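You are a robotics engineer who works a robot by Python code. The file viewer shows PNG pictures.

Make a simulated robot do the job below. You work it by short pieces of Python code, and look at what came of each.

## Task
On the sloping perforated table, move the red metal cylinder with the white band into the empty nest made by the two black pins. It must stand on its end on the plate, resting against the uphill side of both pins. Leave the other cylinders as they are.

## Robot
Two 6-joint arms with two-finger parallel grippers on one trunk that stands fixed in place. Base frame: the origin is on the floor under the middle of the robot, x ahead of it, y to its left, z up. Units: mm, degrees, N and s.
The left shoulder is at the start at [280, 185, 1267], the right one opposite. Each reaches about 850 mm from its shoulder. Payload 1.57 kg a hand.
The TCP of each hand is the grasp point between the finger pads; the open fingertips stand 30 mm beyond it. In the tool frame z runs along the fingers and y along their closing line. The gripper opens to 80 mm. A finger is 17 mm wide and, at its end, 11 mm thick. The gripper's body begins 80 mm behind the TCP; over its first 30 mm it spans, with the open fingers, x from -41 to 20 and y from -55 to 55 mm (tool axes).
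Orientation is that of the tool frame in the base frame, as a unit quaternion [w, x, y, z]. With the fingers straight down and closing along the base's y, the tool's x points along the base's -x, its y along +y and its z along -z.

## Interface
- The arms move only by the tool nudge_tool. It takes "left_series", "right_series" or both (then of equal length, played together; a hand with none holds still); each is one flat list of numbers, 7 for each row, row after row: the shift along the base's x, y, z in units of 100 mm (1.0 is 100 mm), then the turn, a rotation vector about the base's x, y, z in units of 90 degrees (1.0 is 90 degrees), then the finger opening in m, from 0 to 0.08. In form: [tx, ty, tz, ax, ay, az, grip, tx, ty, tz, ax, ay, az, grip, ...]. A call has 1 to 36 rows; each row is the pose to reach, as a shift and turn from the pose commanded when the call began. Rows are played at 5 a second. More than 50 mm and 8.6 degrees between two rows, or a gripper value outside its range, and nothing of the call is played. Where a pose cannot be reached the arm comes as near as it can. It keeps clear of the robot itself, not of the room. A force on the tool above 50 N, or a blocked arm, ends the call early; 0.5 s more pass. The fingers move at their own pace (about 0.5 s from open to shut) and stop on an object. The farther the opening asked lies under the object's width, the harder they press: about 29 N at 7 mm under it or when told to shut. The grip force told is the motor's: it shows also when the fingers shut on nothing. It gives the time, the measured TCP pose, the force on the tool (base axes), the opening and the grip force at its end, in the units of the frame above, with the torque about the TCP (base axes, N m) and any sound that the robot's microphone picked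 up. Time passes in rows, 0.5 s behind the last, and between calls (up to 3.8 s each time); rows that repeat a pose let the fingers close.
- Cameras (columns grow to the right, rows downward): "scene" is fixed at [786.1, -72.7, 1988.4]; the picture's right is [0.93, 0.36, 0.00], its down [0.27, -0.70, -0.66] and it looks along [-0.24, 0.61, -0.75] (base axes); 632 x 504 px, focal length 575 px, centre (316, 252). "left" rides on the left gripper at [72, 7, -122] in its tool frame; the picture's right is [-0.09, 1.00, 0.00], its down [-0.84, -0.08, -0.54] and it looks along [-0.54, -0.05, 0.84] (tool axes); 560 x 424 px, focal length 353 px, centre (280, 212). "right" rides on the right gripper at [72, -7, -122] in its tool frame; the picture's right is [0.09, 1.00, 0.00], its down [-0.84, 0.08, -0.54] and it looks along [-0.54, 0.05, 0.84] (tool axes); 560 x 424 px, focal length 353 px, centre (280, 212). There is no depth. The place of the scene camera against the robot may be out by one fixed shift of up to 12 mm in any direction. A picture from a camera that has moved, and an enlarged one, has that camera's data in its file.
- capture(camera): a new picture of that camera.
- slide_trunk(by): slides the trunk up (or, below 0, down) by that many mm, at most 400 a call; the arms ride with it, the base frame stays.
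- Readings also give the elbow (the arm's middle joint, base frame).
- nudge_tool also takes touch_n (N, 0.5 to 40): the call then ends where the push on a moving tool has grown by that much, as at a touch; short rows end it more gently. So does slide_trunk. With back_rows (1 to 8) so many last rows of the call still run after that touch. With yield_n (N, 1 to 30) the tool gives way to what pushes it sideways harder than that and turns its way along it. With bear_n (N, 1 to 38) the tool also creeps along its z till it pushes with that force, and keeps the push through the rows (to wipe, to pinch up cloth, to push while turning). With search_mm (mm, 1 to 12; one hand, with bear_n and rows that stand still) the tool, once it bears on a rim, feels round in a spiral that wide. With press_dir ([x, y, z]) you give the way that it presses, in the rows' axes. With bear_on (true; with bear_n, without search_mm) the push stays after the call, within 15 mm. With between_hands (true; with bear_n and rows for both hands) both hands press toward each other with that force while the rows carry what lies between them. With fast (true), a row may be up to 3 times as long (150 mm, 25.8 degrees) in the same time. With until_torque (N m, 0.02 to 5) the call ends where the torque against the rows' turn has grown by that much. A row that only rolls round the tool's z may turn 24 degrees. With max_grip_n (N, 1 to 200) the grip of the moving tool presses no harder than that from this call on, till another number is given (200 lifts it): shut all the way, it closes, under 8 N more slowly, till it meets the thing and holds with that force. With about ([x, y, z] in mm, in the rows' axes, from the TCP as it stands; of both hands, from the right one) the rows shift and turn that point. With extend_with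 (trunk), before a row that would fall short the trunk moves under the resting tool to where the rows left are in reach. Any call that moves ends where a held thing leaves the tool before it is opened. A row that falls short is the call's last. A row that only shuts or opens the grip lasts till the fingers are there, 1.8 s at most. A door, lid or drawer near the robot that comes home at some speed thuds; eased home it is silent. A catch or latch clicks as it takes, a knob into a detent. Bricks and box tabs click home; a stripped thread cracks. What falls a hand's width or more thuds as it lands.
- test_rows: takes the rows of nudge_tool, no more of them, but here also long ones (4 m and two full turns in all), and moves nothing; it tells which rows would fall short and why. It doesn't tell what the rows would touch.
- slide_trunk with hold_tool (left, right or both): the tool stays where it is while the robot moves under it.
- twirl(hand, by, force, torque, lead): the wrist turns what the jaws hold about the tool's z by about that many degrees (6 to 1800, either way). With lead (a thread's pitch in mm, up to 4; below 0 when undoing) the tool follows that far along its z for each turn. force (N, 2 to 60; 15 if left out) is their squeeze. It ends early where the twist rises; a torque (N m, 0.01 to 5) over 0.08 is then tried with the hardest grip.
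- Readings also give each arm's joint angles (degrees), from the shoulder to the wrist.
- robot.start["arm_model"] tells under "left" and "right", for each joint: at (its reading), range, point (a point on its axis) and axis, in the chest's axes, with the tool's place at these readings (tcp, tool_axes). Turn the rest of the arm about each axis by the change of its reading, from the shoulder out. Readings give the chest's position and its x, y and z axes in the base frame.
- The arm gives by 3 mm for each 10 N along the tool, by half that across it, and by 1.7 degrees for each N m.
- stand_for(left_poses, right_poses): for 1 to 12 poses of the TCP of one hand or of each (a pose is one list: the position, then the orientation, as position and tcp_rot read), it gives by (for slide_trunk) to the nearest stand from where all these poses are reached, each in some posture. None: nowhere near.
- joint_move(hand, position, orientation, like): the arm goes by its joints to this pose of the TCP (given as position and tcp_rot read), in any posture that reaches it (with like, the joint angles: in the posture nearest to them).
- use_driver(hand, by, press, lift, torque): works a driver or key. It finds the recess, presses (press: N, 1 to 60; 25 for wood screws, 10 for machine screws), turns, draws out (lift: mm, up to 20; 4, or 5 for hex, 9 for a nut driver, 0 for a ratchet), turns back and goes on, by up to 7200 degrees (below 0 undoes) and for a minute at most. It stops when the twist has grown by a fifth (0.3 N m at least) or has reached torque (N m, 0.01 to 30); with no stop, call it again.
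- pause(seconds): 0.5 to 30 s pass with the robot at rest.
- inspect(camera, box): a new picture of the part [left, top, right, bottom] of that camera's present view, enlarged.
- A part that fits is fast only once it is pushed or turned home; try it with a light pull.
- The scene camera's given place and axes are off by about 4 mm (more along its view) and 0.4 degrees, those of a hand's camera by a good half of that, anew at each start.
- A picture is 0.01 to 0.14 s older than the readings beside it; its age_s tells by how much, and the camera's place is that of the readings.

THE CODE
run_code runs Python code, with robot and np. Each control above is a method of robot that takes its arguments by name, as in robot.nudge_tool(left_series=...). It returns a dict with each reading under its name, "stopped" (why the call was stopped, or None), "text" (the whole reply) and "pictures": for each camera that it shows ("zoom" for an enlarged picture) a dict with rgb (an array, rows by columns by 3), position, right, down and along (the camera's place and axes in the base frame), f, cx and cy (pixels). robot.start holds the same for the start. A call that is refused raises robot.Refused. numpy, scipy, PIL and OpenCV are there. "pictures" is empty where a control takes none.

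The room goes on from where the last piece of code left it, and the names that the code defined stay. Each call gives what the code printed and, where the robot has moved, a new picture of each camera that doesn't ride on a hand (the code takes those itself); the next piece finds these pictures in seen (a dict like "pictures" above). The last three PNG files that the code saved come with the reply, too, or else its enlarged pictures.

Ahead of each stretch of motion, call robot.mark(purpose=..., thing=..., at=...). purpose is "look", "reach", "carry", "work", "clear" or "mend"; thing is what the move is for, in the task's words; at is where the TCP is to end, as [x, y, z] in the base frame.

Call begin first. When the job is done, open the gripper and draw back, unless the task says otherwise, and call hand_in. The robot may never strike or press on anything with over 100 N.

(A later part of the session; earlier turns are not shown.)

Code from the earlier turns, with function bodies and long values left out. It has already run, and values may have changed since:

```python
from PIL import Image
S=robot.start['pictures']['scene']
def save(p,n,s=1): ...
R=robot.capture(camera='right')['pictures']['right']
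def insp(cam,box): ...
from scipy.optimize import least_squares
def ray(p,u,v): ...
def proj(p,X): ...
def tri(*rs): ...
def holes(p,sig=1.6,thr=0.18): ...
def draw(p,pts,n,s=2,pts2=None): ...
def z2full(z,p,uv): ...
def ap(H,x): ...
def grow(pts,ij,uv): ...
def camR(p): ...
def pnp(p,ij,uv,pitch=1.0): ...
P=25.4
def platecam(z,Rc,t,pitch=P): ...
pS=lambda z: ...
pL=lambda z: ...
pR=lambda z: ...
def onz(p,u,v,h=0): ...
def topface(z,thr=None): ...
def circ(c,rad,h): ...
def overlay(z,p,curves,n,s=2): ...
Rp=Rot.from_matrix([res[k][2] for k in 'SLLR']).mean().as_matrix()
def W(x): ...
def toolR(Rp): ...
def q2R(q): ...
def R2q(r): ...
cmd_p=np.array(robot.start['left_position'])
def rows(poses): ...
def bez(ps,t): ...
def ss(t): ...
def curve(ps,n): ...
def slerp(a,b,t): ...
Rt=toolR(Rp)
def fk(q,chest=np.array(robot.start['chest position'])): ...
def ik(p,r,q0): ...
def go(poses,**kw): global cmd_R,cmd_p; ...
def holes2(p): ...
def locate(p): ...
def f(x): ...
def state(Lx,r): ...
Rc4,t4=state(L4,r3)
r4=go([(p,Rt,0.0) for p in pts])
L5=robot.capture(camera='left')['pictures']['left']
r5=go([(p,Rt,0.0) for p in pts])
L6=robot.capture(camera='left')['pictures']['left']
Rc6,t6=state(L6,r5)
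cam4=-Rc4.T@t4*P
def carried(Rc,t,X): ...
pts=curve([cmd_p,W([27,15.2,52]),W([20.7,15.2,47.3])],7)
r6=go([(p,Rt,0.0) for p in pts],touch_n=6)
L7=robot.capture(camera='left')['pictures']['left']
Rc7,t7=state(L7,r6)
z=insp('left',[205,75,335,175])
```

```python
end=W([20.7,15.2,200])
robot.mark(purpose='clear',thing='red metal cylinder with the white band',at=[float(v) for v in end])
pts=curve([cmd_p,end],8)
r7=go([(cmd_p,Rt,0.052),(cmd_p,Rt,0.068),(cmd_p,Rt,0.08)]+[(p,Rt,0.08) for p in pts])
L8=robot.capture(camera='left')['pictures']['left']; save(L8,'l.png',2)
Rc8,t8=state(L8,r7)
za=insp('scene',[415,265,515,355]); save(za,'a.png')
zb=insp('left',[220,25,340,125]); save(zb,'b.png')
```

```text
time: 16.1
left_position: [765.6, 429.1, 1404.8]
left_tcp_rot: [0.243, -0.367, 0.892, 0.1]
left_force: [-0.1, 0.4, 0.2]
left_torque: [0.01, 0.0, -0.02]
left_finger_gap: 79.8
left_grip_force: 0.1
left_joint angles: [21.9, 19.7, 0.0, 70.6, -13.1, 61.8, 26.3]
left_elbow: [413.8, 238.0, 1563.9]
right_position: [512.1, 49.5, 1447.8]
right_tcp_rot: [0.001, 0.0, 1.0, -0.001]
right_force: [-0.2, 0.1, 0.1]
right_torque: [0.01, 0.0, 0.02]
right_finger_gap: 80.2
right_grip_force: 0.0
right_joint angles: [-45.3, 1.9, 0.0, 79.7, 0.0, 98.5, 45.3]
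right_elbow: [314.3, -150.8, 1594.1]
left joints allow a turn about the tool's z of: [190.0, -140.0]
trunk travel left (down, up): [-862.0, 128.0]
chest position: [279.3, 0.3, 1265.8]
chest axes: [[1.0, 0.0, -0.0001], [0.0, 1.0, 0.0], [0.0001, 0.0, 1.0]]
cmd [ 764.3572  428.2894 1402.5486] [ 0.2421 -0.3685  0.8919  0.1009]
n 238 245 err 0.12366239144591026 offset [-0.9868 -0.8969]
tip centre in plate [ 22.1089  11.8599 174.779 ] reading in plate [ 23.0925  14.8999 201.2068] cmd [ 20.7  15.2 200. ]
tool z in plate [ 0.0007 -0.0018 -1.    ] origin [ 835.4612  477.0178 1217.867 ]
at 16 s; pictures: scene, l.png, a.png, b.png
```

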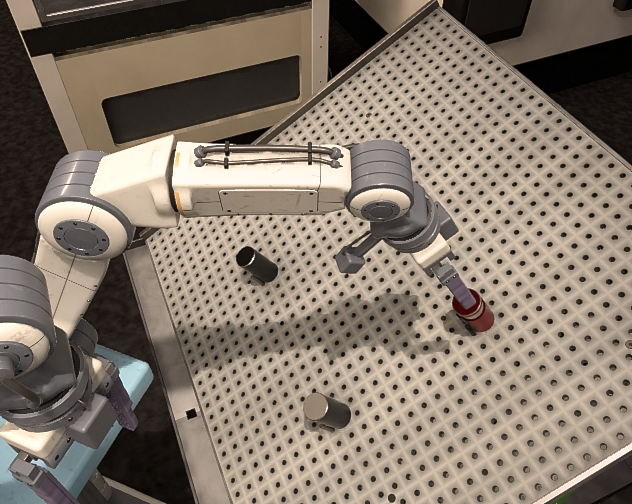

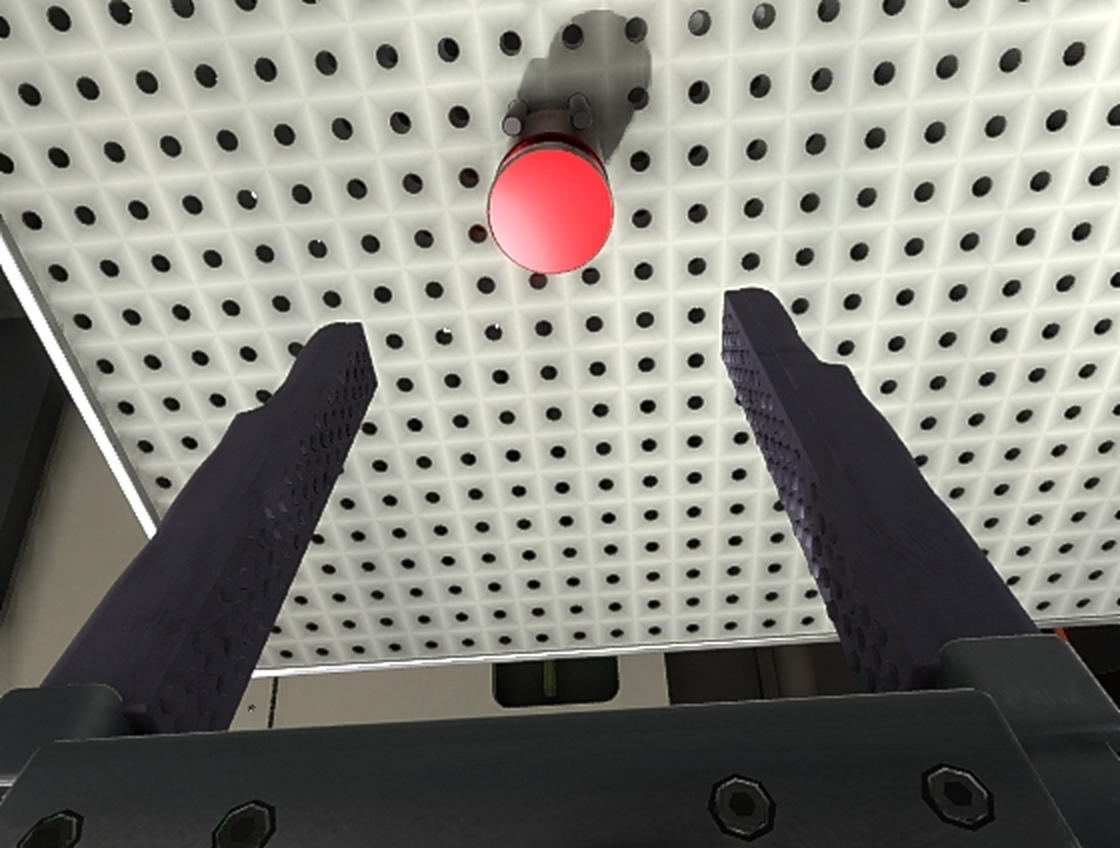

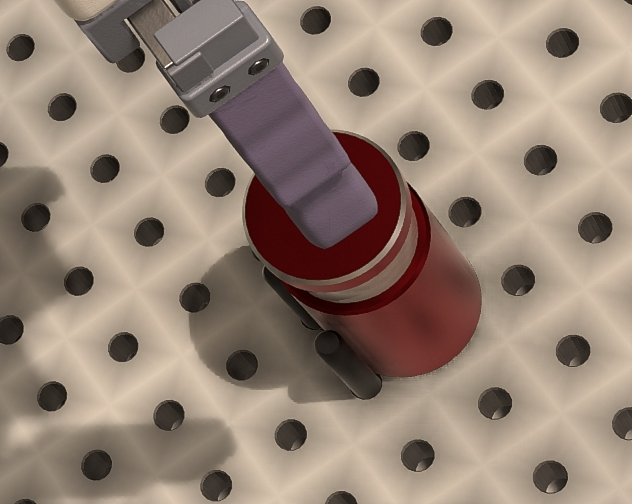

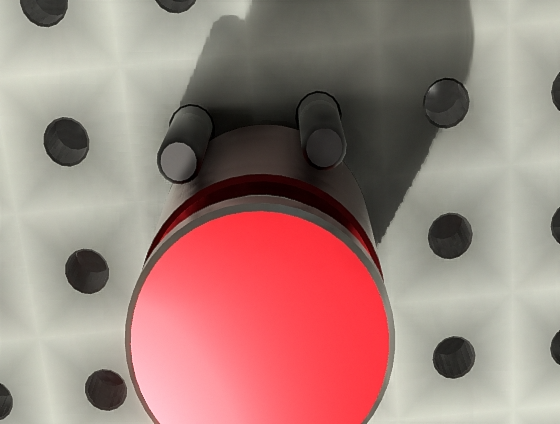

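```python
pb=platecam(zb,Rc8,t8)
pts=np.array([onz(pb,u,v,85.66)[:2] for u,v in[(132,343),(260,211),(389,340)]]+[onz(pS(za),u,v,85.66)[:2] for u,v in[(246,214),(316,281),(405,198),(340,132)]])
r=least_squares(lambda x:np.hypot(*(pts-x[:2]).T)-x[2],[20,12,20]);print('top',r.x,r.fun)
axis40=np.array([r.x[0]+0.9,r.x[1]])
for u,v in[(178,160),(324,146)]:
    X=onz(pb,u,v,40);print('pin',X,'gap',np.linalg.norm(X[:2]-axis40)-21.6-3.9)
R2=robot.capture(camera='right')['pictures']['right']
Image.fromarray(np.hstack([R['rgb'],R2['rgb']]).astype(np.uint8)).save('a.png')
S2=robot.capture(camera='scene')['pictures']['scene']
Image.fromarray(np.hstack([S['rgb'],S2['rgb']]).astype(np.uint8)).save('b.png')
```

```text
top [20.1867 12.3576 20.693 ] [-0.571   0.3351  0.0117 -0.2343  0.2437  0.3682 -0.1534]
pin [-1.3022 -0.3507 40.    ] gap 0.24425598762692724
pin [-1.1804 25.5928 40.    ] gap 0.40357629621589775
at 16 s; pictures: a.png, b.png
```

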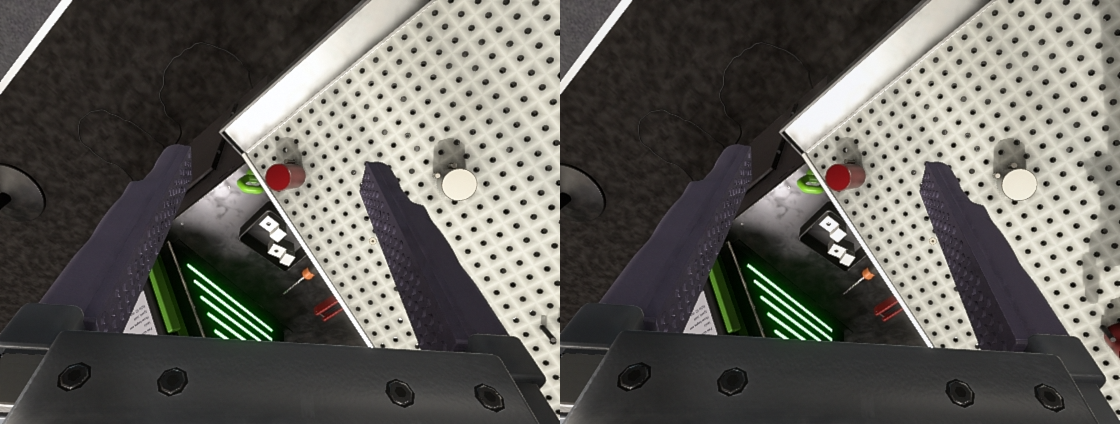

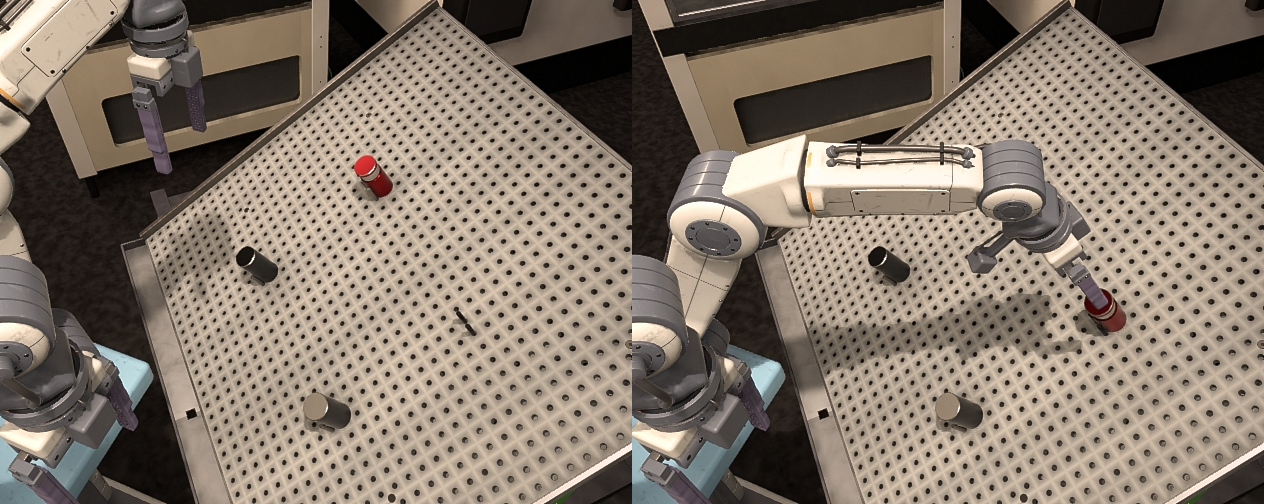

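Request:
hand_in()

```text
Handed in.
```

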